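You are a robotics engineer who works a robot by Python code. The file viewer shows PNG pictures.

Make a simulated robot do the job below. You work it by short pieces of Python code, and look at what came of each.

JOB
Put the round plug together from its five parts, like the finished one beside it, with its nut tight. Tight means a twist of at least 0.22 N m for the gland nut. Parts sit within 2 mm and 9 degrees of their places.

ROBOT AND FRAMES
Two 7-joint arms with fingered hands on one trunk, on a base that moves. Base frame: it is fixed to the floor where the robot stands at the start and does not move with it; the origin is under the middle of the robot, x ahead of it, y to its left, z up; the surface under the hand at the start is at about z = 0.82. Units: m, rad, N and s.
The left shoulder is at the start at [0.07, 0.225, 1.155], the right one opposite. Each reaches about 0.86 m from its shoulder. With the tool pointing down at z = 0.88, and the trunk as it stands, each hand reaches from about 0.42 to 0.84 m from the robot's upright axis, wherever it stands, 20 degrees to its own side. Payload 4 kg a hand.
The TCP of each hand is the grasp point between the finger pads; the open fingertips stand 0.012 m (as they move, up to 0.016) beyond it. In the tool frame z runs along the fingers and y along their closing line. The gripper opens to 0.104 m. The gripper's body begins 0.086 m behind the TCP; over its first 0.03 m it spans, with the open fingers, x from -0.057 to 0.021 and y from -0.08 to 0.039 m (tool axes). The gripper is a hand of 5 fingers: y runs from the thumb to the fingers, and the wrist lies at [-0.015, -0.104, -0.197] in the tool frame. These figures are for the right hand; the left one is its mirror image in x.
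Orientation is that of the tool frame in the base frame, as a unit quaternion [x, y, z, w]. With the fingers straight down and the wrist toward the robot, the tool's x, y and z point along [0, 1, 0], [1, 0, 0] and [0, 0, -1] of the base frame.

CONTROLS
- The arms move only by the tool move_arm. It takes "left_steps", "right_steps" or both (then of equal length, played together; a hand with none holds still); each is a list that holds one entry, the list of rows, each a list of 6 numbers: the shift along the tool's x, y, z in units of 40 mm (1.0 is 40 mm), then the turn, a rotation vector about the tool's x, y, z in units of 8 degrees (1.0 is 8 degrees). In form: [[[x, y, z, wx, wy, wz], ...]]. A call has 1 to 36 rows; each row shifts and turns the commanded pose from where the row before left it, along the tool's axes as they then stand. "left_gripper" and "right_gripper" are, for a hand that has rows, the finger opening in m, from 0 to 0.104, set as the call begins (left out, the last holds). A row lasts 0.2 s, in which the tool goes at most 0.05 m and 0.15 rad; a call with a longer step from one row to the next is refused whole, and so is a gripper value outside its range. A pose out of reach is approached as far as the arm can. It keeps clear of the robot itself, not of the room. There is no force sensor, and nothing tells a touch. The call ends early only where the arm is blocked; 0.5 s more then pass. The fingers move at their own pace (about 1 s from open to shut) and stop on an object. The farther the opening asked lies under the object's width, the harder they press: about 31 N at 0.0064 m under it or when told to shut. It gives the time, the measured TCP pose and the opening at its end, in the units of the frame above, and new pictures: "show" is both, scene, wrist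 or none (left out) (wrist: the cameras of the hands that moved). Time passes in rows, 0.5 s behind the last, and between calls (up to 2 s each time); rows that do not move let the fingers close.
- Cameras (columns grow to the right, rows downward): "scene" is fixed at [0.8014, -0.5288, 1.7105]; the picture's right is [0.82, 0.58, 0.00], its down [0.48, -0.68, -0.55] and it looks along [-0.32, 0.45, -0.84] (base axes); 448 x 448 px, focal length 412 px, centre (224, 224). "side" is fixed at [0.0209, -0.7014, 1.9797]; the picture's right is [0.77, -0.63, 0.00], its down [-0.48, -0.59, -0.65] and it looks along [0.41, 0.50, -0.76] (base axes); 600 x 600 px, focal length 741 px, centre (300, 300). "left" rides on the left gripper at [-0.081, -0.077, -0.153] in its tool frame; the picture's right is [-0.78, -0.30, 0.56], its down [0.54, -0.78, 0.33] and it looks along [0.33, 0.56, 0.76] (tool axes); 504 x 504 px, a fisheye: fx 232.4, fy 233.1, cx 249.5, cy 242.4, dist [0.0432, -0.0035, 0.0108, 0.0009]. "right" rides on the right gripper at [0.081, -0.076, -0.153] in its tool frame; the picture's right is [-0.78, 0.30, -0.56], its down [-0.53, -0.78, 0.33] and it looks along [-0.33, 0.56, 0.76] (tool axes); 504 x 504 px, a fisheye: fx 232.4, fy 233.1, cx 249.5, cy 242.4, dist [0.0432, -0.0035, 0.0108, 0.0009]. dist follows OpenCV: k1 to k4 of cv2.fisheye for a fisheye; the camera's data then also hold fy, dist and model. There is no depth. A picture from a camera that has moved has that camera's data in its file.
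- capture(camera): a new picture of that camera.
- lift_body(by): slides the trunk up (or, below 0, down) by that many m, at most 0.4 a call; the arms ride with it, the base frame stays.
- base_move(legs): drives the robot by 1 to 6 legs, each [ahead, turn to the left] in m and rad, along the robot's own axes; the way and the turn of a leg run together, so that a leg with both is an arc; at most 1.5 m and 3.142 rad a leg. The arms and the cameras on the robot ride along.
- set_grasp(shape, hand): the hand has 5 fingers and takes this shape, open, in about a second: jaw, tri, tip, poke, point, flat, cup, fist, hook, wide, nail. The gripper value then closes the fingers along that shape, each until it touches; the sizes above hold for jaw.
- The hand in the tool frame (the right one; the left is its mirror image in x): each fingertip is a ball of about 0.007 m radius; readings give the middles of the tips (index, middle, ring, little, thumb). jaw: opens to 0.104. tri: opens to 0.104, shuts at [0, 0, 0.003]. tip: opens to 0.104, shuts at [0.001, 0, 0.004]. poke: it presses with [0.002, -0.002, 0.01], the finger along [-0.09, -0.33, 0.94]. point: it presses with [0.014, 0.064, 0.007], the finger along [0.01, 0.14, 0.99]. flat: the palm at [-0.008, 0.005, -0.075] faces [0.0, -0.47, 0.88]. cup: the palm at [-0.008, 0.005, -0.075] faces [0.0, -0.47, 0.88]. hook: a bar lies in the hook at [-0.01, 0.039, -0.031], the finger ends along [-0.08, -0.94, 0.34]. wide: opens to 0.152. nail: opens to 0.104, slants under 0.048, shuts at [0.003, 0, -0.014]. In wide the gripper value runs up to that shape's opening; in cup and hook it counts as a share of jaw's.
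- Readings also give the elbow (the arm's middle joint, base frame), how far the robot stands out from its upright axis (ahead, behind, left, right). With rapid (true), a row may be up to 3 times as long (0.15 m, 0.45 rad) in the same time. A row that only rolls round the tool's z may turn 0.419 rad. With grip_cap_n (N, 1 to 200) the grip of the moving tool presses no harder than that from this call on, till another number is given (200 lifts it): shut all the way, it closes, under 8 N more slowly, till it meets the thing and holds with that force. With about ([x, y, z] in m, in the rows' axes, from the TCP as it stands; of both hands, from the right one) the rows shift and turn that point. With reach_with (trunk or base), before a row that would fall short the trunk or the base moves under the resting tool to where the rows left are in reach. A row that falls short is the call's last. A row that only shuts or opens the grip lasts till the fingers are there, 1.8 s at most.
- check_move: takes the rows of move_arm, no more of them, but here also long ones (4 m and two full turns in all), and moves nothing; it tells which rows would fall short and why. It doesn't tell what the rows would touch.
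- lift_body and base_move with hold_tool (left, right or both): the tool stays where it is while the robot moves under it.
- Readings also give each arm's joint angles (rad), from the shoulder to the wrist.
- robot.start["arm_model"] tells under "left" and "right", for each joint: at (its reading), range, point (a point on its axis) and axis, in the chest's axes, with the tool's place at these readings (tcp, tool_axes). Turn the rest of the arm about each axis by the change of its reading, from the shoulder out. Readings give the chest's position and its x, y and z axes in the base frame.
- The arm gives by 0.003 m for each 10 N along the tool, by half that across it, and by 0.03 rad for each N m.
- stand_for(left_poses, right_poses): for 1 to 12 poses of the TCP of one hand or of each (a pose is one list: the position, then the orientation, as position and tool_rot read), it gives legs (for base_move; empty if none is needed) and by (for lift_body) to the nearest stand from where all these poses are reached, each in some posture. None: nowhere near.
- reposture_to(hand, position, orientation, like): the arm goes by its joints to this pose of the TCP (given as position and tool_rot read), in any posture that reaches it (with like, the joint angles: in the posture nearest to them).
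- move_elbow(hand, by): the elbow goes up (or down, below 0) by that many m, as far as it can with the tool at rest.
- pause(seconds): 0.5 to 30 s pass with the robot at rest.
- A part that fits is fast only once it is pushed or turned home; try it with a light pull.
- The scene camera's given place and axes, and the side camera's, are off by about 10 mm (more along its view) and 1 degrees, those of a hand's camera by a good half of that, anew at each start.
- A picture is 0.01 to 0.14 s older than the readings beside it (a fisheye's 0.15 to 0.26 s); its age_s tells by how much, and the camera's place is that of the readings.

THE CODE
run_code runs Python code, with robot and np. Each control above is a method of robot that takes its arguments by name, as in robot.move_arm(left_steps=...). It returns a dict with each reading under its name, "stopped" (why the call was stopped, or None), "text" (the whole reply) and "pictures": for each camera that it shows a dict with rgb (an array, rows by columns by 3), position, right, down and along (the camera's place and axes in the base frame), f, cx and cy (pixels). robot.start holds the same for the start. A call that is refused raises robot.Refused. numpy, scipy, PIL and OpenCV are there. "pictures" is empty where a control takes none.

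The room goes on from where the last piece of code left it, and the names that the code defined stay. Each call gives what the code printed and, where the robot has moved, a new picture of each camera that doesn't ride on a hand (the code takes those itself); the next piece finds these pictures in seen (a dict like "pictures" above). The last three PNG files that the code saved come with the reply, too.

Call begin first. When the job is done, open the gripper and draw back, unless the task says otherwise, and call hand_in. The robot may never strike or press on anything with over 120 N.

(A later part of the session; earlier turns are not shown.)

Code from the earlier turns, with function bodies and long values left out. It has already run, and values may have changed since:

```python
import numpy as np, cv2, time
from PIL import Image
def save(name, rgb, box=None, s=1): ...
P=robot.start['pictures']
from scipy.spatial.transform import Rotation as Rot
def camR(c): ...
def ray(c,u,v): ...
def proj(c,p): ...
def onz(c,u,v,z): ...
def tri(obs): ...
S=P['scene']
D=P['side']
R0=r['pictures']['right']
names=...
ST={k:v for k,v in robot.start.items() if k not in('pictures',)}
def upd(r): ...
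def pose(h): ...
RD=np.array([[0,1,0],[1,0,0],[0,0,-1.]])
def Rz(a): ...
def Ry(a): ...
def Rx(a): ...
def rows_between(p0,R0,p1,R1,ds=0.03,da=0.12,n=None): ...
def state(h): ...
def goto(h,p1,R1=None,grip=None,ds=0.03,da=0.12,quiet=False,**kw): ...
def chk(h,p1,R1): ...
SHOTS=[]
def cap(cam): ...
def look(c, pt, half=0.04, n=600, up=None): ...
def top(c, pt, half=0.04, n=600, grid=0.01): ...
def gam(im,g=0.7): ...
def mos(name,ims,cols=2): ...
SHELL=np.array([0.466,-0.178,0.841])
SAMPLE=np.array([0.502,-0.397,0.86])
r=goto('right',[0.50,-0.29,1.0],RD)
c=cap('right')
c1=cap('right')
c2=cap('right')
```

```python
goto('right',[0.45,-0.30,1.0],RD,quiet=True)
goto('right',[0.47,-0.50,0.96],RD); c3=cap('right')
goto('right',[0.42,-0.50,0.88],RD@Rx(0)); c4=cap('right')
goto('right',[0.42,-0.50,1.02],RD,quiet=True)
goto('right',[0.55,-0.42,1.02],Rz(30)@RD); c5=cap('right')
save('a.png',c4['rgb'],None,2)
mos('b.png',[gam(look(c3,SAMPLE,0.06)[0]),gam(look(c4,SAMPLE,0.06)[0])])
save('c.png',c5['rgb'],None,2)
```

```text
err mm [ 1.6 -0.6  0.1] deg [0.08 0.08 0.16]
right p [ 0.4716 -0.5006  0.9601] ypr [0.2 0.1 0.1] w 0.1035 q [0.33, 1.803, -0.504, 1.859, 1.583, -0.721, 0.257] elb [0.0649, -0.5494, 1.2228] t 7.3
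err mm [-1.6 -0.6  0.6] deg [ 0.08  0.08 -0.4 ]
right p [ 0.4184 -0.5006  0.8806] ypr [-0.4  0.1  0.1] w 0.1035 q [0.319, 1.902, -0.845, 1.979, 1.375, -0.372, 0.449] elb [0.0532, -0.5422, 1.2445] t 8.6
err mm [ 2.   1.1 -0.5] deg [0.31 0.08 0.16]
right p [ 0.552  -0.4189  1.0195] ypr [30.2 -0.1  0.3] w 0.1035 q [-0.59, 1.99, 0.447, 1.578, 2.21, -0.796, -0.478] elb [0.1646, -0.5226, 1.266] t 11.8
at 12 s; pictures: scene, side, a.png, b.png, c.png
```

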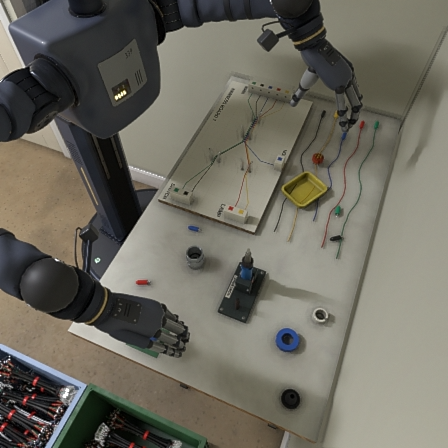

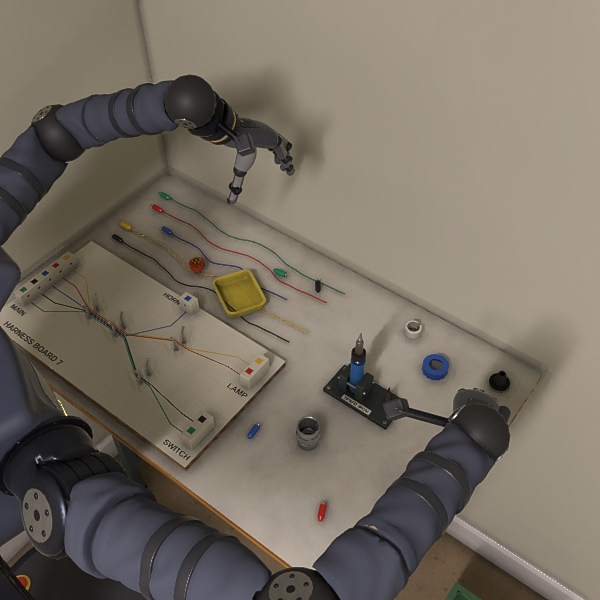

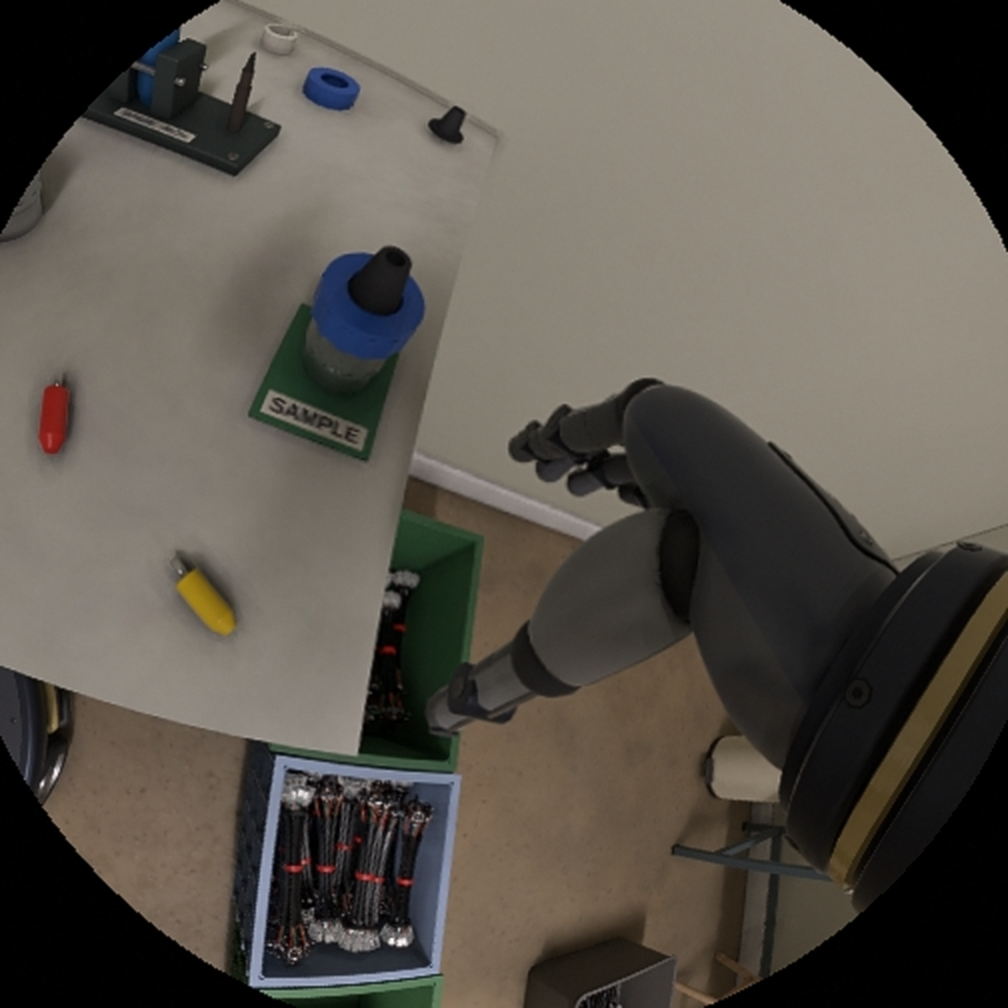

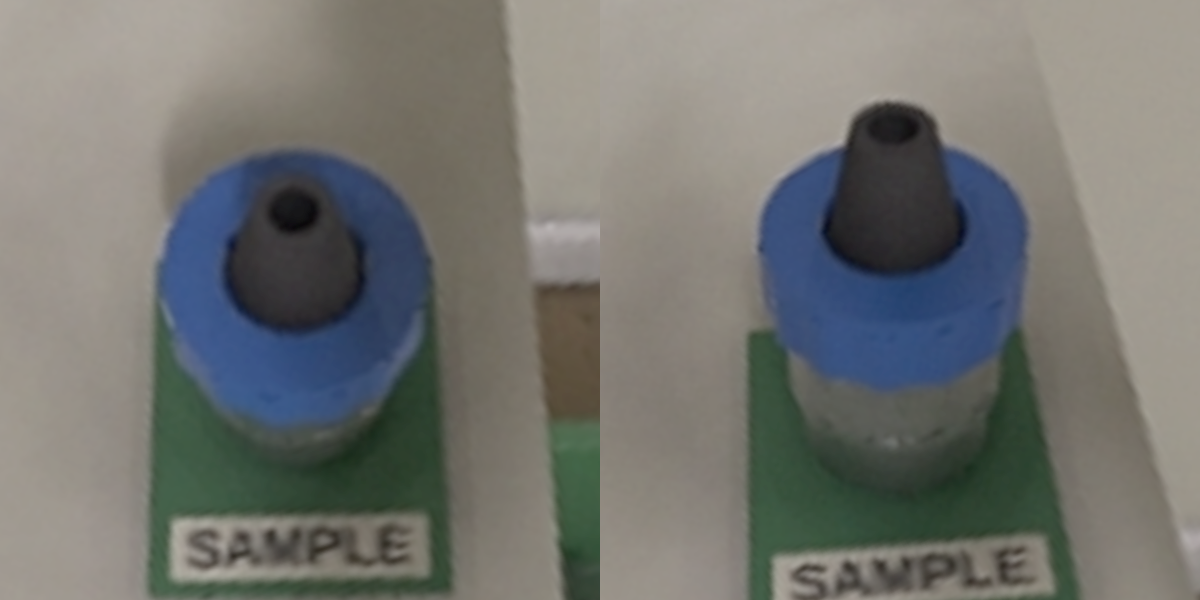

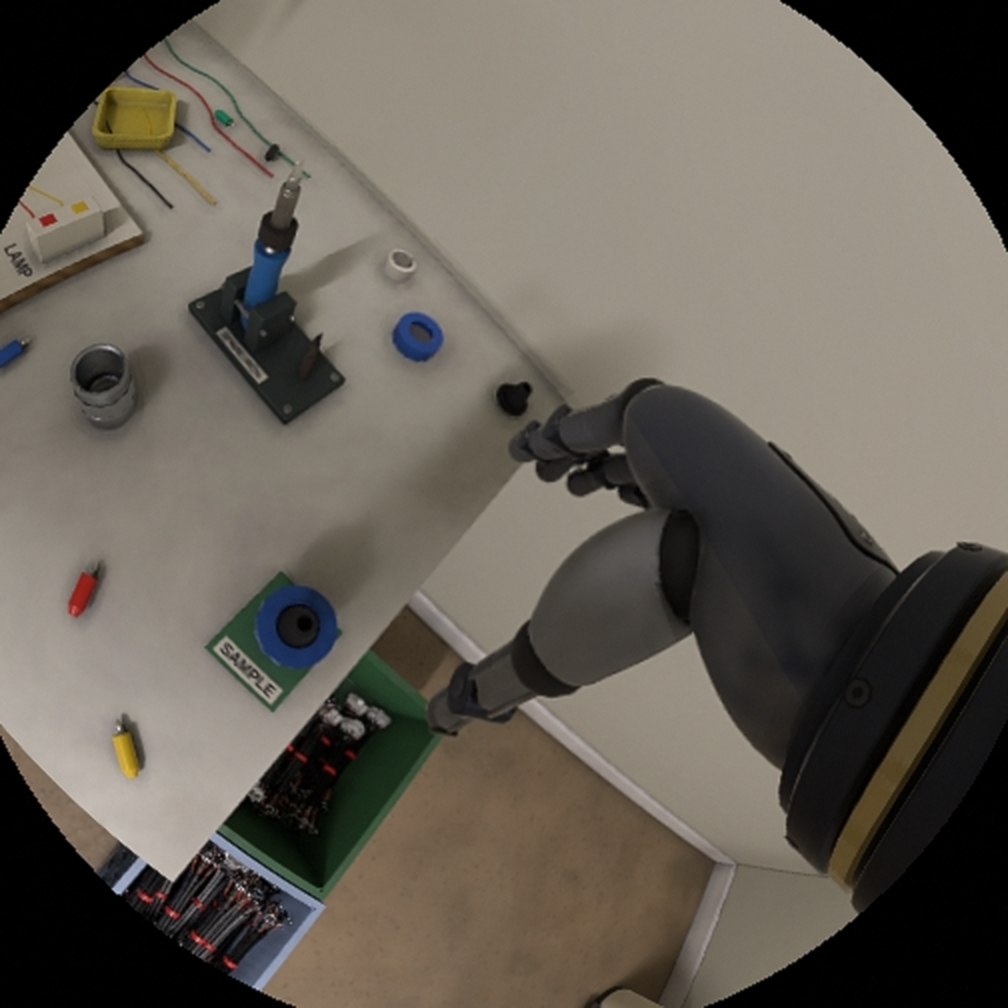

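```python
print(tri([(D,543,371),(c4,497/2,135/2),(R0,455/2,332/2)]))
goto('right',[0.55,-0.33,1.04],Rz(-30)@RD); c6=cap('right')
goto('right',[0.58,-0.33,1.04],Ry(-25)@RD); c7=cap('right')
goto('right',[0.52,-0.33,1.02],Rx(25)@RD); c8=cap('right')
goto('right',[0.72,-0.33,1.02],RD); c9=cap('right')
mos('a.png',[c['rgb'] for c in (c6,c7,c8,c9)])
RING=np.array([0.784,-0.128,0.82]);NUT=np.array([0.752,-0.22,0.82]);BOOT=np.array([0.818,-0.322,0.82])
mos('b.png',[gam(look(c9,p,0.04,400)[0]) for p in (RING,NUT,BOOT)],3)
```

```text
(array([ 0.8969, -0.3607,  0.8273]), [[-0.4, -2.2], [1.5, 0.8], [-1.0, 0.9]])
err mm [ 0.3 -0.5  0.5] deg [-0.38 -0.49 -0.1 ]
right p [ 0.5503 -0.3305  1.0405] ypr [-30.1  -0.6  -0.1] w 0.1035 q [-0.483, 2.477, 0.33, 1.948, 1.478, -0.878, 1.557] elb [0.2083, -0.421, 1.3794] t 13.9
err mm [-1.3  0.6 -0.7] deg [0.36 0.58 0.25]
right p [ 0.5787 -0.3294  1.0393] ypr [  0.1 -24.4   0.4] w 0.1035 q [-0.525, 2.042, 0.377, 2.103, 0.62, -0.635, 1.518] elb [0.162, -0.5158, 1.2803] t 15.6
err mm [-1.  -0.1 -1.5] deg [ 0.07 -0.25  0.03]
right p [ 0.519  -0.3301  1.0185] ypr [ 0.  -0.3 25.1] w 0.1035 q [-0.344, 1.96, 0.197, 1.915, 2.005, -0.538, 0.466] elb [0.1318, -0.5313, 1.2699] t 17.3
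err mm [ 0.2 -2.2  1.2] deg [-0.32  0.16 -0.16]
right p [ 0.7202 -0.3322  1.0212] ypr [-0.2  0.2 -0.3] w 0.1035 q [-1.014, 2.564, 0.63, 1.124, 2.053, -0.674, 0.347] elb [0.3201, -0.3975, 1.2915] t 19.2
at 19 s; pictures: scene, side, a.png, b.png
```

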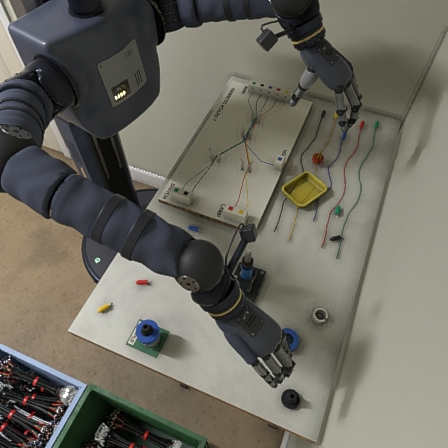

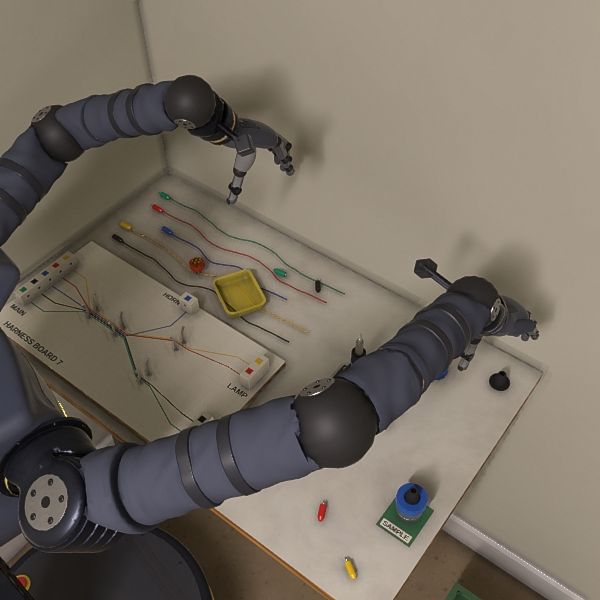

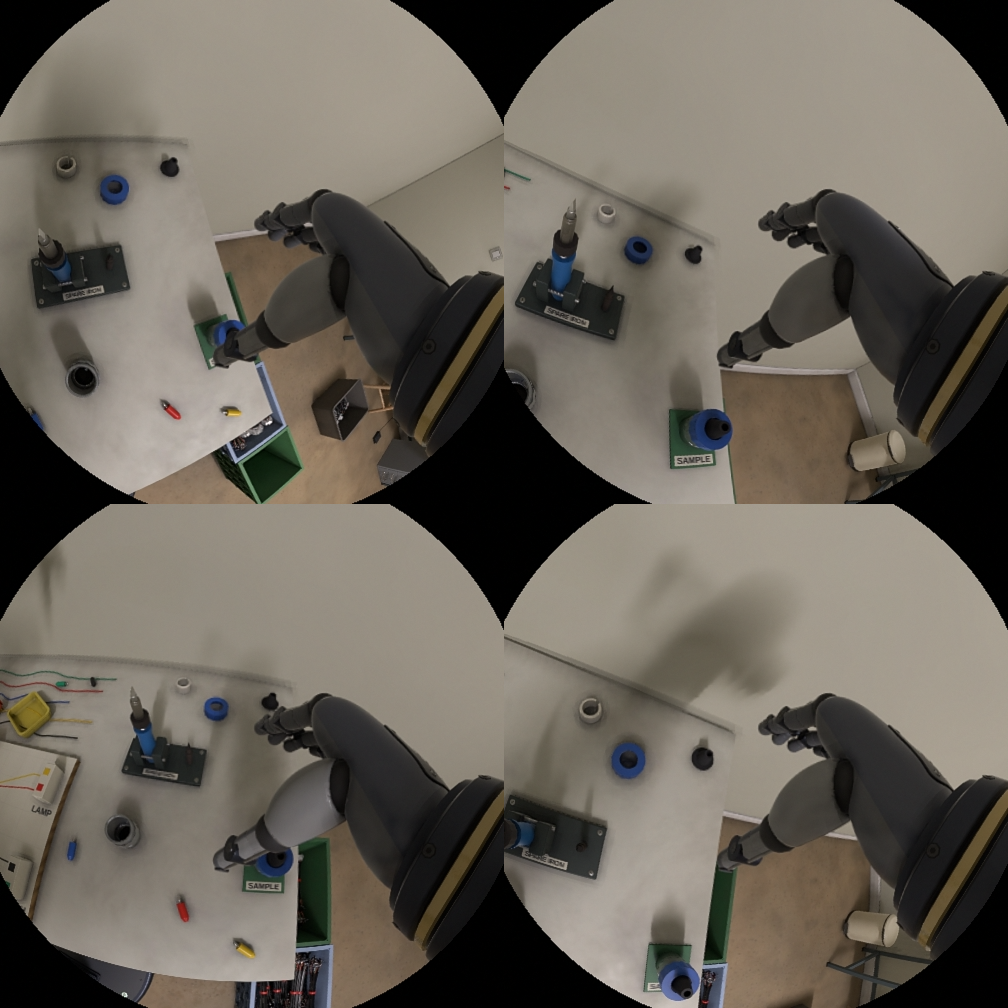

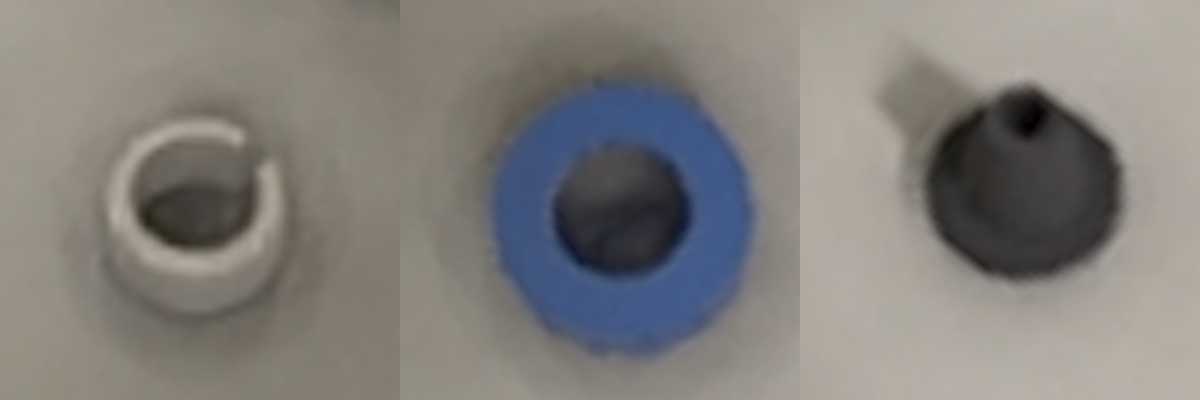

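```python
print(tri([(D,166,170),(S,402,120),(P['left'],355/2,708/2)]))
goto('right',[0.47,-0.42,1.10],RD,quiet=True)
l0=cap('left')
goto('left',[0.55,0.0,1.02],RD); l1=cap('left')
goto('left',[0.52,-0.08,1.04],Rz(-30)@RD); l2=cap('left')
goto('left',[0.55,0.05,1.02],Rx(-25)@RD); l3=cap('left')
goto('left',[0.58,0.1,1.02],Ry(-20)@RD); l4=cap('left')
goto('left',[0.55,0.15,1.0],Rz(-25)@Ry(15)@RD); l5=cap('left')
goto('left',[0.55,0.36,0.98],RD); l6=cap('left')
mos('a.png',[c['rgb'] for c in (l1,l2,l3,l4,l5,l6)],3)
INS=np.array([0.552,0.297,0.815])
mos('b.png',[gam(look(l6,INS,0.04)[0])],1)
```

```text
(array([0.6879, 0.6423, 0.7758]), [[0.4, 1.8], [1.0, -1.7], [0.4, -0.2]])
err mm [-0.1  1.  -1.4] deg [ 0.08 -0.08  0.  ]
left p [0.5499 0.001  1.0186] ypr [-0.  -0.1  0.1] w 0.1036 q [1.515, 0.328, -1.328, 1.782, 0.923, -1.681, 1.335] elb [0.3899, 0.3127, 1.1467] t 23.5
err mm [ 1.2 -2.2  1.7] deg [0.14 0.21 0.26]
left p [ 0.5212 -0.0822  1.0417] ypr [-29.7   0.3   0. ] w 0.1036 q [1.545, 0.225, -1.286, 1.724, 1.065, -1.47, 0.93] elb [0.3956, 0.2767, 1.1556] t 25.0
err mm [-0.6  1.  -0.6] deg [-0.32 -0.16  0.04]
left p [0.5494 0.051  1.0194] ypr [  0.   -0.2 -25.3] w 0.1036 q [1.279, 0.682, -1.107, 1.986, 0.977, -1.318, 1.36] elb [0.3303, 0.4195, 1.0901] t 26.6
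err mm [0.2 0.5 1. ] deg [ 0.12 -0.11 -0.23]
left p [0.5802 0.1005 1.021 ] ypr [ -0.3 -20.1   0.1] w 0.1038 q [1.395, 0.663, -1.323, 2.07, 0.543, -1.515, 1.309] elb [0.3365, 0.4117, 1.1155] t 28.0
err mm [ 0.2  0.  -2.1] deg [-0.17  0.02 -0.1 ]
left p [0.5502 0.15   0.9979] ypr [-25.1  14.9  -0.2] w 0.1038 q [1.517, 0.716, -1.283, 1.717, 1.368, -1.496, 0.539] elb [0.3322, 0.4278, 1.1372] t 30.5
STOPPED: stopped in row 4 (left hand): the arm was blocked; the commanded pose is now the measured one
err mm [  -0.3 -168.7   14. ] deg [  2.61  12.07 -19.99]
left p [0.5497 0.1913 0.994 ] ypr [-20.   12.3   0.5] w 0.1038 q [1.477, 0.838, -1.274, 1.791, 1.312, -1.447, 0.576] elb [0.3077, 0.4594, 1.1351] t 31.6
at 32 s; pictures: scene, side, a.png, b.png
```

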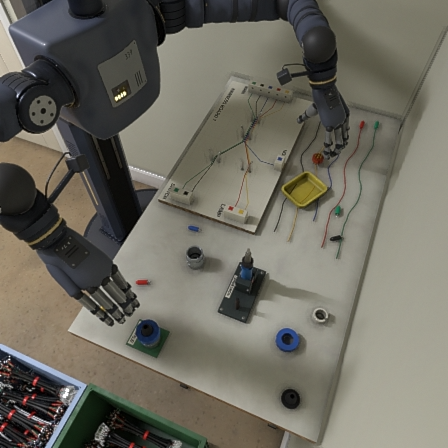

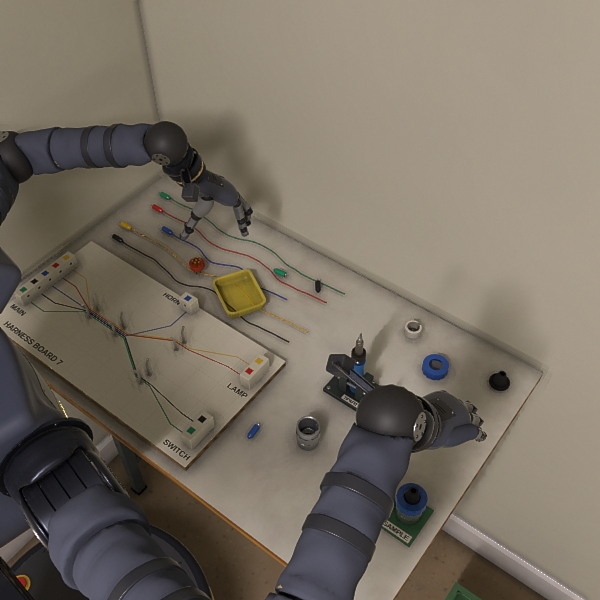

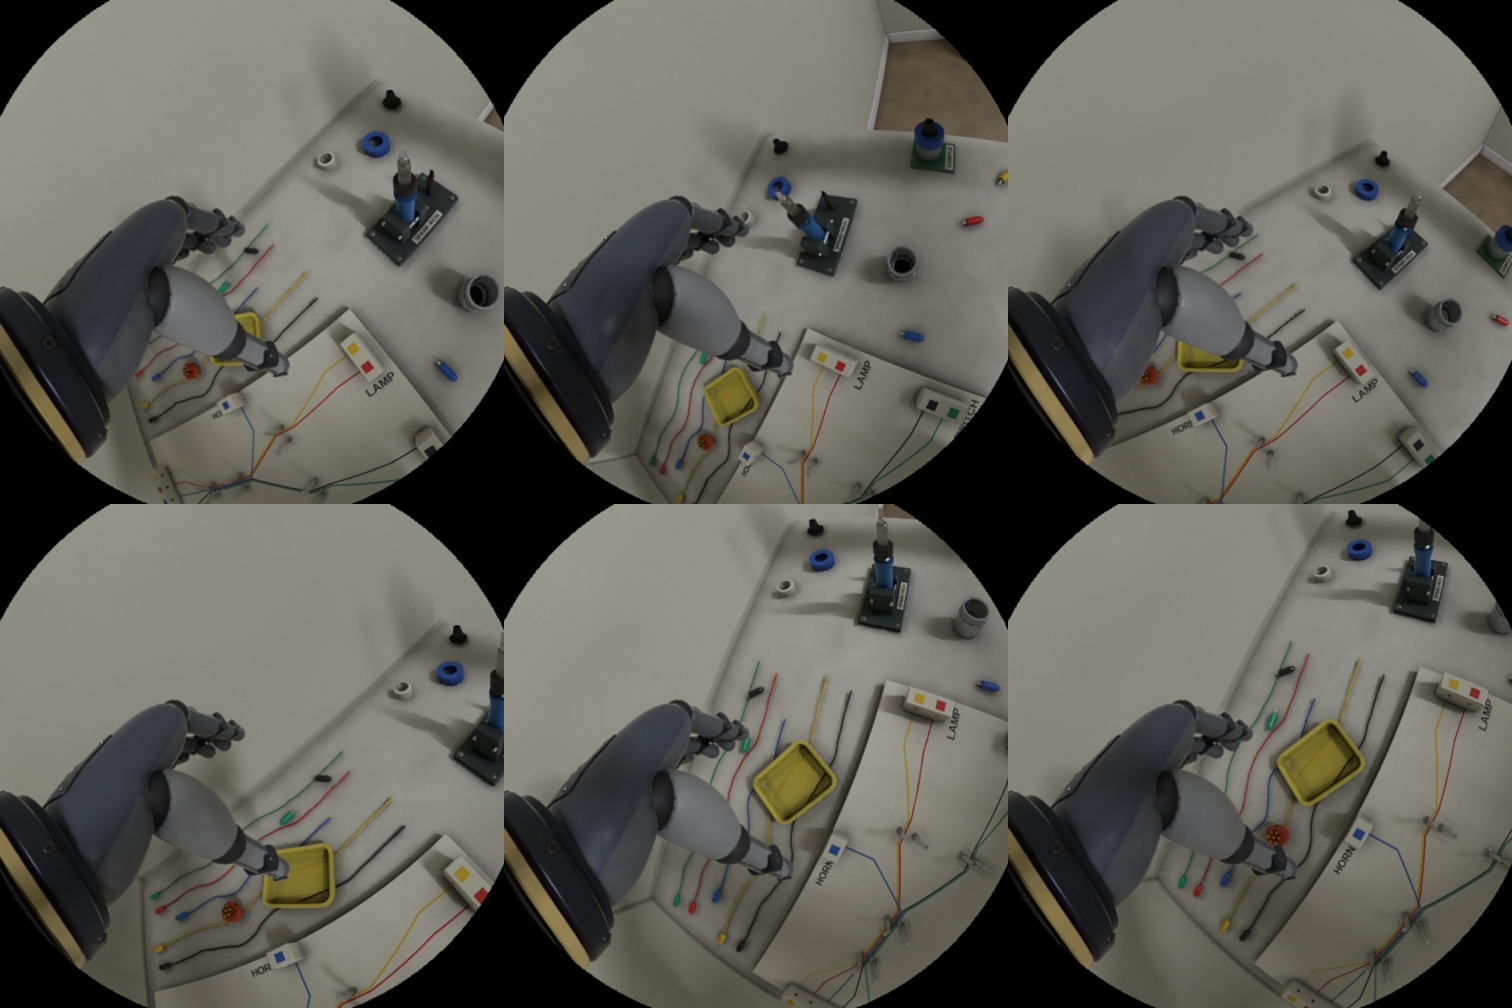

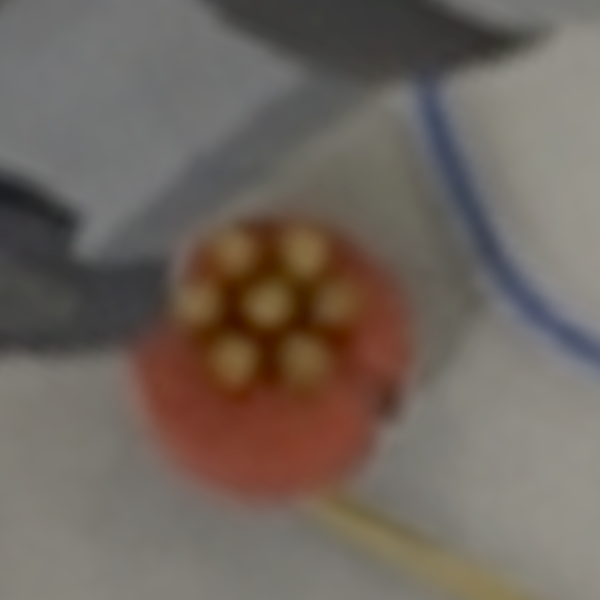

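```python
for c in SHOTS:
    tp,tR=c['tp'],c['tR']
    print(c['id'],c['name'],(tR.T@(c['position']-tp)*1000).round(2),np.degrees(Rot.from_matrix(tR.T@camR(c)).as_rotvec()).round(2))
print(ST['text'])
im=top(c1,[0.55,-0.15,0.805],0.2,1000); im2=top(SHOTS[11],[0.55,-0.0,0.805],0.25,1000)
save('a.png',im);save('b.png',im2)
```

```text
0 right [  79.8   -76.42 -152.29] [-38.56  38.72 143.69]
1 right [  79.99  -76.63 -151.79] [-38.55  38.56 143.6 ]
2 right [  81.21  -75.07 -152.2 ] [-38.58  38.35 143.73]
3 right [  80.73  -76.49 -150.58] [-38.7   38.34 143.74]
4 right [  80.27  -78.08 -151.68] [-38.69  38.59 143.58]
5 right [  80.79  -77.3  -150.67] [-38.7   38.45 143.66]
6 right [  80.77  -77.59 -151.76] [-38.6   38.52 143.62]
7 right [  81.44  -78.99 -151.27] [-38.81  38.46 143.55]
8 right [  80.14  -75.23 -153.55] [-38.79  38.58 143.6 ]
9 right [  80.62  -77.46 -152.84] [-38.77  38.58 143.58]
10 left [ -80.4  -76.7 -153. ] [ -38.56  -38.33 -143.76]
11 left [ -80.78  -77.18 -153.52] [ -38.38  -38.39 -143.67]
12 left [ -79.9   -78.7  -152.67] [ -38.68  -38.79 -143.42]
13 left [ -80.14  -77.63 -153.82] [ -38.57  -38.42 -143.61]
14 left [ -79.84  -76.19 -153.1 ] [ -38.55  -38.6  -143.56]
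15 left [ -79.83  -77.58 -153.04] [ -38.5   -38.26 -143.75]
16 left [ -81.48  -77.28 -153.13] [ -38.73  -38.41 -143.75]
t: 31.6
left_position: [0.5497, 0.1913, 0.994]
left_tool_rot: [0.815, 0.57, -0.058, -0.09]
left_gripper_width: 0.1038
left_shape: jaw
left_fingertips: [[-0.0058, 0.0574, 0.0029], [0.0109, 0.0587, 0.0044], [0.028, 0.0605, 0.0004], [0.0428, 0.0571, -0.0192], [0.0004, -0.0588, 0.0017]]
left_joint angles: [1.477, 0.838, -1.274, 1.791, 1.312, -1.447, 0.576]
left_elbow: [0.3077, 0.4594, 1.1351]
right_position: [0.4711, -0.4198, 1.0982]
right_tool_rot: [0.708, 0.706, 0.0, -0.001]
right_gripper_width: 0.1035
right_shape: jaw
right_fingertips: [[0.006, 0.0582, 0.0032], [-0.0111, 0.0596, 0.004], [-0.028, 0.0585, 0.0002], [-0.0428, 0.0569, -0.0185], [0.0002, -0.0588, 0.0012]]
right_joint angles: [0.103, 1.829, 0.173, 1.963, 1.637, -1.134, 0.473]
right_elbow: [0.0804, -0.5405, 1.2425]
left joints allow a turn about the tool's z of: [2.094, -2.618]
trunk travel left (down, up): [-0.649, 0.291]
robot x, y, heading: [0.0009, -0.0024, 0.002]
stands out: [0.635, 0.27, 0.531, 0.617]
chest position: [0.0006, -0.0002, 1.1538]
chest axes: [[1.0, 0.0002, -0.0002], [-0.0002, 1.0, 0.0005], [0.0002, -0.0005, 1.0]]
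stopped in row 4 (left hand): the arm was blocked; the commanded pose is now the measured one
at 32 s; pictures: a.png, b.png
```

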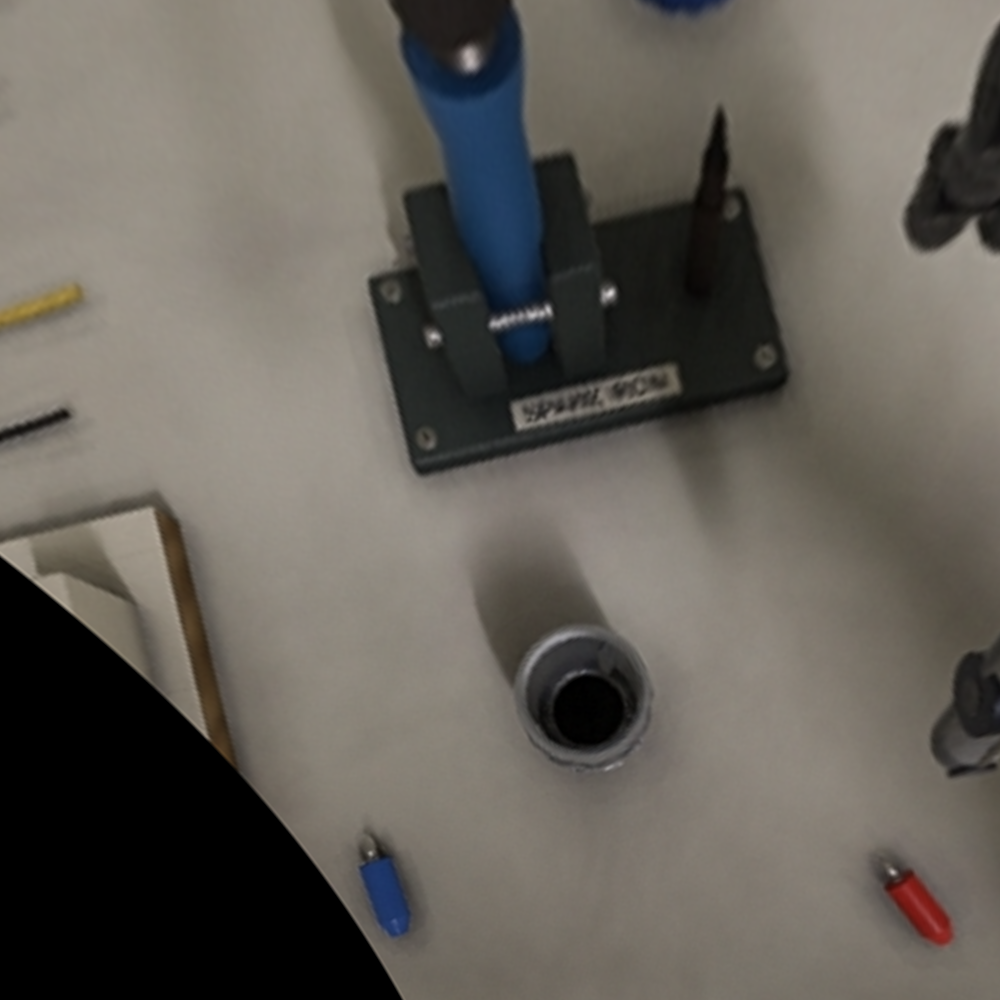

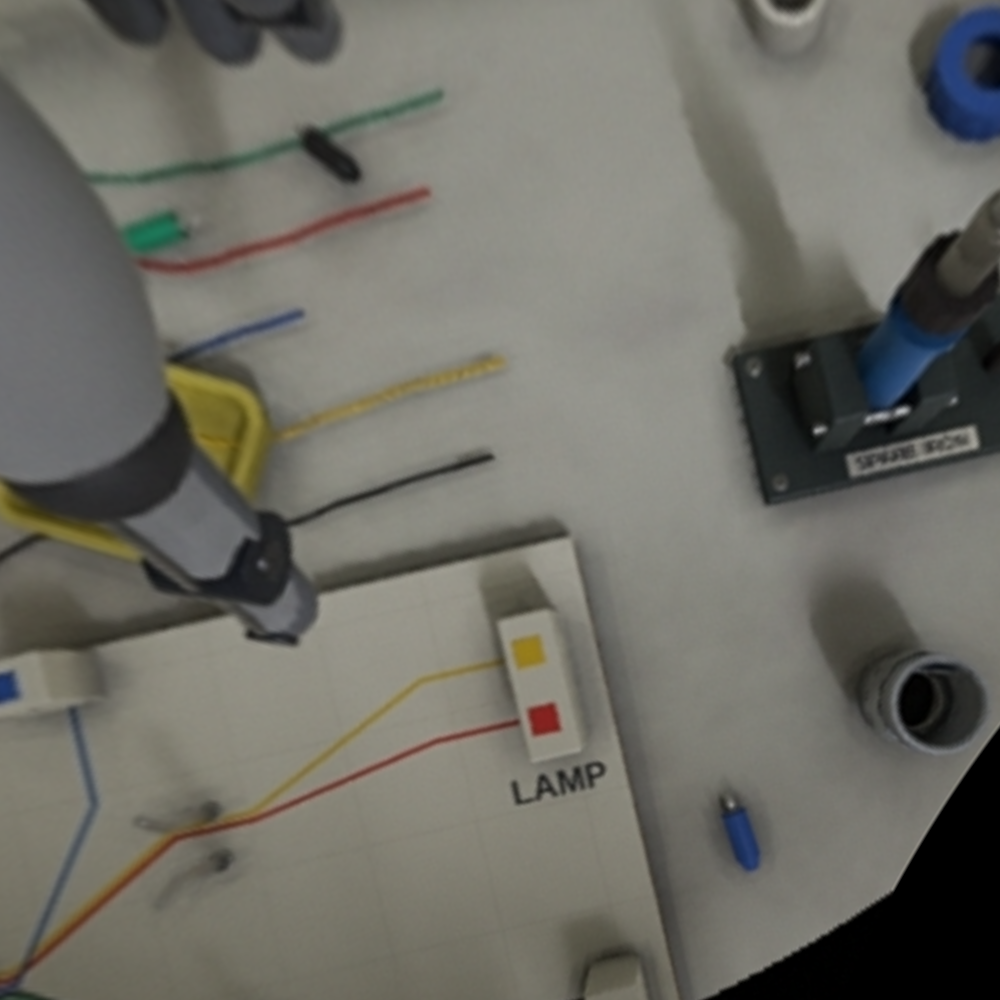

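```python
from scipy.optimize import least_squares
def fromtop(c,ctr,half,n,u,v,z):
    s=2*half/n; X=np.array([ctr[0]-(v-(n-1)/2)*s,ctr[1]-(u-(n-1)/2)*s,ctr[2]])
    uv=proj(c,X); return onz(c,*uv,z)
FE={}
for n,(u,v,z,hs) in dict(s1=(390,290,.808,.006),s2=(427,437,.808,.006),s3=(765,356,.808,.006),s4=(732,208,.808,.006),labL=(525,413,.808,.012),labR=(670,381,.808,.012)).items():
    FE[n]=dict(X=fromtop(c1,[.55,-.15,.805],.2,1000,u,v,z),ref=c1['id'],hs=hs)
for n,(u,v,z,hs) in dict(ysq=(527,651,.835,.011),rsq=(543,719,.835,.011),lamp=(558,783,.812,.02),gw=(442,95,.80,.012),rw=(429,191,.80,.012),bw=(303,314,.80,.012),yw=(503,361,.80,.012),kw=(493,457,.80,.012),bend=(420,682,.812,.015),bend2=(95,805,.812,.015),bplug=(741,838,.805,.02)).items():
    FE[n]=dict(X=fromtop(l1,[.55,0,.805],.25,1000,u,v,z),ref=l1['id'],hs=hs)
FE['sample']=dict(X=onz(c4,315/2,420/2,.803),ref=c4['id'],hs=.014)
FE['sampleL']=dict(X=onz(c4,262/2,410/2,.803),ref=c4['id'],hs=.012)
FE['sampleR']=dict(X=onz(c4,363/2,447/2,.803),ref=c4['id'],hs=.012)
FE['rplug']=dict(X=onz(c4,54/2,418/2,.805),ref=c4['id'],hs=.022)
FE['yplug']=dict(X=onz(c4,205/2,600/2,.805),ref=c4['id'],hs=.022)
FE['horn']=dict(X=onz(l4,283,957-504,.835),ref=l4['id'],hs=.011)
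for f in FE.values(): f['uv']=proj(SHOTS[f['ref']],f['X'])
CAL={'left':np.zeros(6),'right':np.zeros(6),'scene':np.zeros(6),'side':np.zeros(6)}
def cor(c,x=None):
    if x is None: x=CAL[c['name']]
    Rc=camR(c); U,_,Vt=np.linalg.svd(Rc); Rc=U@Vt
    R2=Rc@Rot.from_rotvec(x[3:]).as_matrix(); d=dict(c)
    d['position']=np.array(c['position'])+Rc@x[:3]; d['right'],d['down'],d['along']=R2.T
    return d
def valid(c,X):
    uv=proj(c,X); H=c['rgb'].shape[0]
    if not(8<uv[0]<H-8 and 8<uv[1]<H-8): return False
    if c.get('model')=='fisheye' and np.hypot(uv[0]-c['cx'],uv[1]-c['cy'])>262: return False
    return True
def match(f,c,sr,res=0.0004):
    ref=cor(SHOTS[f['ref']]); X=onz(ref,*f['uv'],f['X'][2]); cc=cor(c)
    if not valid(cc,X): return None
    n=int(f['hs']/res)*2+1; m=n+2*int(sr/res)
    T=top(ref,X,n*res/2,n).astype(np.float32); I=top(cc,X,m*res/2,m).astype(np.float32)
    T=cv2.GaussianBlur(T,(0,0),1.5);I=cv2.GaussianBlur(I,(0,0),1.0)
    r=cv2.matchTemplate(I,T,cv2.TM_CCOEFF_NORMED); _,mx,_,(u,v)=cv2.minMaxLoc(r)
    if u in(0,r.shape[1]-1) or v in(0,r.shape[0]-1): return None
    du=0.5*(r[v,u-1]-r[v,u+1])/(r[v,u-1]-2*r[v,u]+r[v,u+1]); dv=0.5*(r[v-1,u]-r[v+1,u])/(r[v-1,u]-2*r[v,u]+r[v+1,u])
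    k=(m-n)/2; Y=X+np.array([-(v+dv-k)*res,-(u+du-k)*res,0])
    return proj(cc,Y),mx
for nm,pc in (('scene',S),('side',D)):
    c=dict(pc);c['name']=nm;c['id']=len(SHOTS);SHOTS.append(c)
def gather(sr,thr,ids):
    O=[]
    for n,f in FE.items():
        for i in ids:
            c=SHOTS[i]
            if i==f['ref']: O.append((n,i,f['uv'],1)); continue
            m=match(f,c,sr)
            if m and m[1]>thr: O.append((n,i,m[0],m[1]))
    return O
def BA(O,cams=('left','right','scene','side')):
    names=list(FE); x0=np.concatenate([CAL[k] for k in cams]+[FE[n]['X'] for n in names]); nc=6*len(cams)
    by={}
    for n,i,uv,s in O: by.setdefault(i,[]).append((names.index(n),uv))
    def fun(x):
        Xs=x[nc:].reshape(-1,3); out=[]
        for i,l in by.items():
            c=SHOTS[i]; k=cams.index(c['name']); cc=cor(c,x[6*k:6*k+6])
            out.append((proj(cc,Xs[[a for a,_ in l]])-np.array([b for _,b in l])).ravel())
        out.append(x[:nc]/np.tile([.01]*3+[.02]*3,len(cams))*0.3)
        out.append((x[nc:]-x0[nc:])*2)
        return np.concatenate(out)
    s=least_squares(fun,x0,loss='soft_l1',f_scale=0.4,x_scale=0.01)
    for k,nm in enumerate(cams): CAL[nm]=s.x[6*k:6*k+6]
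    for k,n in enumerate(names): FE[n]['X']=s.x[nc+3*k:nc+3*k+3]
    e=np.array([np.linalg.norm(proj(cor(SHOTS[i]),FE[n]['X'])-uv) for n,i,uv,_ in O])
    print(len(O),'median',np.median(e),'90%',np.percentile(e,90)); return e
ids=list(range(len(SHOTS)))
for sr,thr in((.016,.8),(.008,.8),(.004,.8)):
    O=gather(sr,thr,ids); e=BA(O)
O=[o for o,a in zip(O,e) if a<1.2]; e=BA(O)
for k,v in CAL.items(): print(k,(v[:3]*1000).round(1),np.degrees(v[3:]).round(2))
for n,f in FE.items(): print(n,f['X'],sum(o[0]==n for o in O))
for i in ids:
    rr=np.array([proj(cor(SHOTS[i]),FE[o[0]]['X'])-o[2] for o in O if o[1]==i])
    if len(rr): print(i,len(rr),rr.mean(0).round(2),rr.std(0).round(2))
```

```text
151 median 0.5711402139449762 90% 1.89324481297321
233 median 0.711231033734363 90% 1.7179431806078698
214 median 0.6275190026368171 90% 1.4855365363807989
176 median 0.42545355093653814 90% 0.9231895630065146
left [ 2.4 -2.7  8.6] [-0.26 -0.18  0.02]
right [-0.1  4.6  5.4] [-0.14  0.06  0.47]
scene [  2.7   7.3 -22.6] [ 0.66 -0.94 -0.46]
side [8.8 3.5 3.9] [ 0.24 -0.2   0.6 ]
s1 [ 0.6104 -0.121   0.8285] 6
s2 [ 0.5583 -0.1335  0.8281] 10
s3 [ 0.5863 -0.2542  0.8276] 10
s4 [ 0.6408 -0.2434  0.8257] 5
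labL [ 0.5671 -0.1684  0.8273] 9
labR [ 0.5776 -0.2204  0.828 ] 9
ysq [ 0.4799 -0.0251  0.8664] 10
rsq [ 0.4523 -0.0318  0.8667] 9
lamp [ 0.4207 -0.0339  0.8364] 6
gw [0.7386 0.0233 0.8224] 13
rw [0.6938 0.0289 0.823 ] 11
bw [0.6362 0.0875 0.8232] 9
yw [ 0.6159 -0.0055  0.8208] 9
kw [ 0.5698 -0.0009  0.8227] 11
bend [0.4657 0.0284 0.8359] 7
bend2 [0.4104 0.173  0.8376] 5
bplug [ 0.3934 -0.117   0.8258] 8
sample [ 0.4614 -0.4102  0.8196] 7
sampleL [ 0.4499 -0.3857  0.8188] 5
sampleR [ 0.4635 -0.4381  0.8192] 8
rplug [ 0.3885 -0.3085  0.82  ] 2
yplug [ 0.3602 -0.4103  0.8191] 5
horn [0.4671 0.1751 0.876 ] 2
0 10 [-0.64  0.14] [0.41 0.19]
1 11 [-0.77  0.33] [0.11 0.13]
2 14 [ 0.41 -0.2 ] [0.36 0.24]
3 6 [-0.06 -0.23] [0.21 0.36]
4 7 [ 0.06 -0.14] [0.18 0.16]
5 13 [-0.19  0.39] [0.31 0.23]
6 3 [-0.41  0.26] [0.4  0.43]
7 9 [ 0.15 -0.25] [0.24 0.29]
8 15 [ 0.61 -0.22] [0.26 0.16]
10 14 [-0.09  0.07] [0.15 0.2 ]
11 17 [-0.26 -0.24] [0.33 0.24]
12 5 [0.43 0.57] [0.24 0.48]
13 8 [0.28 0.33] [0.32 0.42]
15 6 [ 0.46 -0.73] [0.17 0.15]
16 11 [-0.15  0.25] [0.27 0.37]
17 14 [0.   0.01] [0.14 0.19]
18 13 [-0.   -0.01] [0.08 0.13]
at 32 s; pictures: none, as the robot has not moved
```

```python
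def cor(c,x=None,w=None):
    if x is None: x=CAL[c['name']]
    if w is None: w=c.get('w',np.zeros(6))
    Rc=camR(c); U,_,Vt=np.linalg.svd(Rc); Rc=U@Vt
    Rc=Rot.from_rotvec(w[3:]).as_matrix()@Rc
    R2=Rc@Rot.from_rotvec(x[3:]).as_matrix(); d=dict(c)
    d['position']=np.array(c['position'])+w[:3]+Rc@x[:3]; d['right'],d['down'],d['along']=R2.T
    return d
def BA2(O,sp=0.0007,sr=0.002,cams=('left','right','scene','side')):
    names=list(FE); by={}
    for n,i,uv,s in O: by.setdefault(i,[]).append((names.index(n),uv))
    vs=[i for i in by if SHOTS[i]['name'] in('left','right')]
    nc=6*len(cams); nf=nc+3*len(names)
    x0=np.concatenate([CAL[k] for k in cams]+[FE[n]['X'] for n in names]+[SHOTS[i].get('w',np.zeros(6)) for i in vs])
    def fun(x):
        Xs=x[nc:nf].reshape(-1,3); W=x[nf:].reshape(-1,6); out=[]
        for i,l in by.items():
            c=SHOTS[i]; k=cams.index(c['name']); cc=cor(c,x[6*k:6*k+6],W[vs.index(i)] if i in vs else np.zeros(6))
            rr=(proj(cc,Xs[[a for a,_ in l]])-np.array([b for _,b in l])).ravel()/0.25
            out.append(rr/(1+(rr/2)**2)**0.25)
        out.append(x[:nc]/np.array([.005]*3+[.01]*3+[.005]*3+[.01]*3+[.015]*3+[.02]*3+[.015]*3+[.02]*3))
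        out.append((W/np.array([sp]*3+[sr]*3)).ravel())
        out.append((x[nc:nf]-x0[nc:nf])*5)
        return np.concatenate(out)
    s=least_squares(fun,x0,x_scale=0.001,max_nfev=15)
    for k,nm in enumerate(cams): CAL[nm]=s.x[6*k:6*k+6]
    for k,n in enumerate(names): FE[n]['X']=s.x[nc+3*k:nc+3*k+3]
    for k,i in enumerate(vs): SHOTS[i]['w']=s.x[nf+6*k:nf+6*k+6]
    e=np.array([np.linalg.norm(proj(cor(SHOTS[i]),FE[n]['X'])-uv) for n,i,uv,_ in O])
    sd=np.sqrt(np.diag(np.linalg.inv(s.jac.T@s.jac)))
    print(len(O),'median',np.median(e),'90%',np.percentile(e,90),'sd',(sd[:12]*1000).round(1)); return e
O=gather(.006,.8,ids); e=BA2(O)
O=gather(.004,.8,ids); e=BA2(O)
O=[o for o,a in zip(O,e) if a<0.8]; e=BA2(O)
for k,v in CAL.items(): print(k,(v[:3]*1000).round(1),np.degrees(v[3:]).round(2))
for n,f in FE.items(): print(n,f['X'],sum(o[0]==n for o in O))
NOM={}
for h in('left','right'):
    L=[c for c in SHOTS if c['name']==h]
    NOM[h]=(np.mean([c['tR'].T@(c['position']-c['tp']) for c in L],0),Rot.from_matrix([c['tR'].T@camR(c) for c in L]).mean().as_matrix())
for c in SHOTS[:17]:
    t,Rn=NOM[c['name']]
    print(c['id'],(c.get('w',np.zeros(6))*1000).round(1),'tcp-based minus cam',((c['tp']+c['tR']@t-c['position'])*1000).round(1),(Rot.from_matrix(c['tR']@Rn@camR(c).T).as_rotvec()*1000).round(1))
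```

```text
217 median 0.13388879894631958 90% 0.3788284769611009 sd [1.  1.  1.2 2.2 2.1 1.8 1.  0.9 1.1 1.9 2.  1.7]
218 median 0.132840641293763 90% 0.3826545867401827 sd [1.  1.  1.2 2.2 2.  1.8 1.  0.9 1.1 1.9 2.  1.7]
215 median 0.13072386171536537 90% 0.35913904934709895 sd [1.  1.  1.2 2.2 2.  1.8 1.  0.9 1.1 1.9 2.  1.7]
left [ 0.1 -1.3  7. ] [-0.19  0.18  0.01]
right [2.5 4.1 3.1] [-0.32 -0.19  0.51]
scene [ -0.6   3.3 -24.7] [ 0.54 -0.8  -0.3 ]
side [6.3 0.9 0.3] [ 0.18 -0.13  0.64]
s1 [ 0.6097 -0.1207  0.8301] 10
s2 [ 0.5571 -0.1335  0.83  ] 14
s3 [ 0.5845 -0.2545  0.8298] 13
s4 [ 0.6374 -0.243   0.8291] 5
labL [ 0.5654 -0.1686  0.8302] 13
labR [ 0.5763 -0.2207  0.8301] 10
ysq [ 0.4791 -0.0243  0.8682] 10
rsq [ 0.4515 -0.0309  0.8686] 10
lamp [ 0.4197 -0.0327  0.8369] 6
gw [0.7377 0.023  0.8244] 12
rw [0.6932 0.0289 0.8248] 12
bw [0.6357 0.0875 0.825 ] 11
yw [ 0.6148 -0.0054  0.823 ] 11
kw [ 0.5692 -0.001   0.825 ] 13
bend [0.4652 0.0293 0.8373] 9
bend2 [0.4099 0.1747 0.8382] 8
bplug [ 0.3921 -0.1162  0.8259] 10
sample [ 0.4596 -0.4104  0.8228] 8
sampleL [ 0.4482 -0.3861  0.8227] 5
sampleR [ 0.4618 -0.4382  0.8224] 10
rplug [ 0.3877 -0.3098  0.8241] 4
yplug [ 0.3594 -0.4108  0.8254] 6
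horn [0.4638 0.1813 0.8746] 5
0 [-0.8 -0.   0.7  1.2  1.2  0. ] tcp-based minus cam [-0.5  0.8 -0.4] [-2.4  2.1  0.1]
1 [-0.5  0.1 -0.4  1.1  2.2  1.2] tcp-based minus cam [-0.3  0.6  0.1] [-1.3  0.1 -1.3]
2 [-0.6 -0.5  0.4  0.2 -1.1  0.9] tcp-based minus cam [-1.9 -0.6 -0.3] [-1.  -2.4  0.9]
3 [-0.2 -0.3  0.7  0.5 -0.1  1.1] tcp-based minus cam [-0.4 -0.2  1.3] [ 0.3 -2.   1.8]
4 [ 0.6  0.3 -0.9 -0.4 -0.2  1.1] tcp-based minus cam [1.2 0.3 0.2] [ 0.2  0.9 -0.7]
5 [-0.3  0.6 -0.5  0.1  2.2 -3.1] tcp-based minus cam [ 0.4 -0.   1.2] [ 0.6 -0.4  0.5]
6 [-1.1 -0.  -0.2 -0.7  3.2  3.6] tcp-based minus cam [ 0.5 -0.5  0.1] [-0.7  0.1 -0.7]
7 [ 0.9 -0.1  0.6 -0.2 -2.1 -3.1] tcp-based minus cam [ 1.6 -0.9  1.4] [ 2.2 -0.2  0.5]
8 [ 0.8 -0.1 -0.  -0.8 -1.3 -2.5] tcp-based minus cam [-1.7  1.1 -1.3] [1.2 1.  0.7]
9 [ 0.7  0.3  0.1  0.9 -1.9 -0.8] tcp-based minus cam [ 0.5 -0.  -1. ] [ 1.1  1.1 -0.3]
10 [ 0.4  0.7  0.5  1.6 -2.2 -1.8] tcp-based minus cam [-0.6  0.1  0.2] [ 0.4 -1.6 -1.7]
11 [ 1.   0.3 -0.2  0.9 -1.5 -0.6] tcp-based minus cam [-0.1  0.4 -0.3] [ 1.9 -1.5  0.9]
12 [ 0.2  0.5 -0.5 -0.8  0.3 12.2] tcp-based minus cam [ 1.  -1.1  0.5] [1.  4.5 2.7]
13 [  0.5  -1.   -0.3   1.8  -2.3 -11.2] tcp-based minus cam [ 0.3 -0.5 -0.5] [-0.5 -0.2  0.8]
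14 [-1.9 -0.9 -0.6 -2.8  4.   2.4] tcp-based minus cam [-1.1 -0.5 -0.3] [-0.3  1.7  1.3]
15 [-0.1 -0.6  0.8 -2.8 -0.5 -0.7] tcp-based minus cam [ 0.  -0.6  0.1] [-0.9 -2.6 -1.3]
16 [ 0.4  0.7 -0.  -0.1 -1.2 -0.7] tcp-based minus cam [0.4 1.1 0.1] [-1.6  0.7 -2.4]
at 32 s; pictures: none, as the robot has not moved
```

```python
def snap(h,t=0.5):
    upd(robot.pause(seconds=t)); return cap(h)
WN=np.array([-0.204,0.979]); 
def wall_gap(): return 0.488-WN@np.array(ST['left_elbow'][:2])
n0=len(SHOTS)
for p,R in [([0.55,0.08,1.0],Rz(-25)@Ry(15)),([0.54,0.0,0.99],np.eye(3)),([0.50,-0.04,0.97],Rz(-30)),([0.46,-0.10,0.96],Rz(-60)),([0.46,-0.08,0.96],Rz(-50)@Ry(-25)),([0.46,-0.06,0.98],Rz(-30)@Rx(-25)),([0.48,-0.03,1.0],Rx(-20)),([0.46,-0.05,0.98],Rz(15)),([0.46,-0.05,1.0],Rz(-20)@Rx(20)),([0.5,0.03,1.1],Rz(-20))]:
    r=goto('left',p,R@RD,quiet=True); snap('left'); print(round(wall_gap(),3),end=' ')
    if r['stopped']: break
state('left')
mos('a.png',[c['rgb'] for c in SHOTS[n0:]],4)
```

```text
0.194 0.254 0.245 0.269 0.192 0.198 0.224 0.334 0.335 0.19 left p [0.5009 0.0301 1.1001] ypr [-20.   -0.1  -0.1] w 0.1038 q [1.792, 0.546, -1.384, 1.957, 1.292, -1.47, 1.08] elb [0.3519, 0.3779, 1.2256] t 51.0
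at 51 s; pictures: scene, side
```

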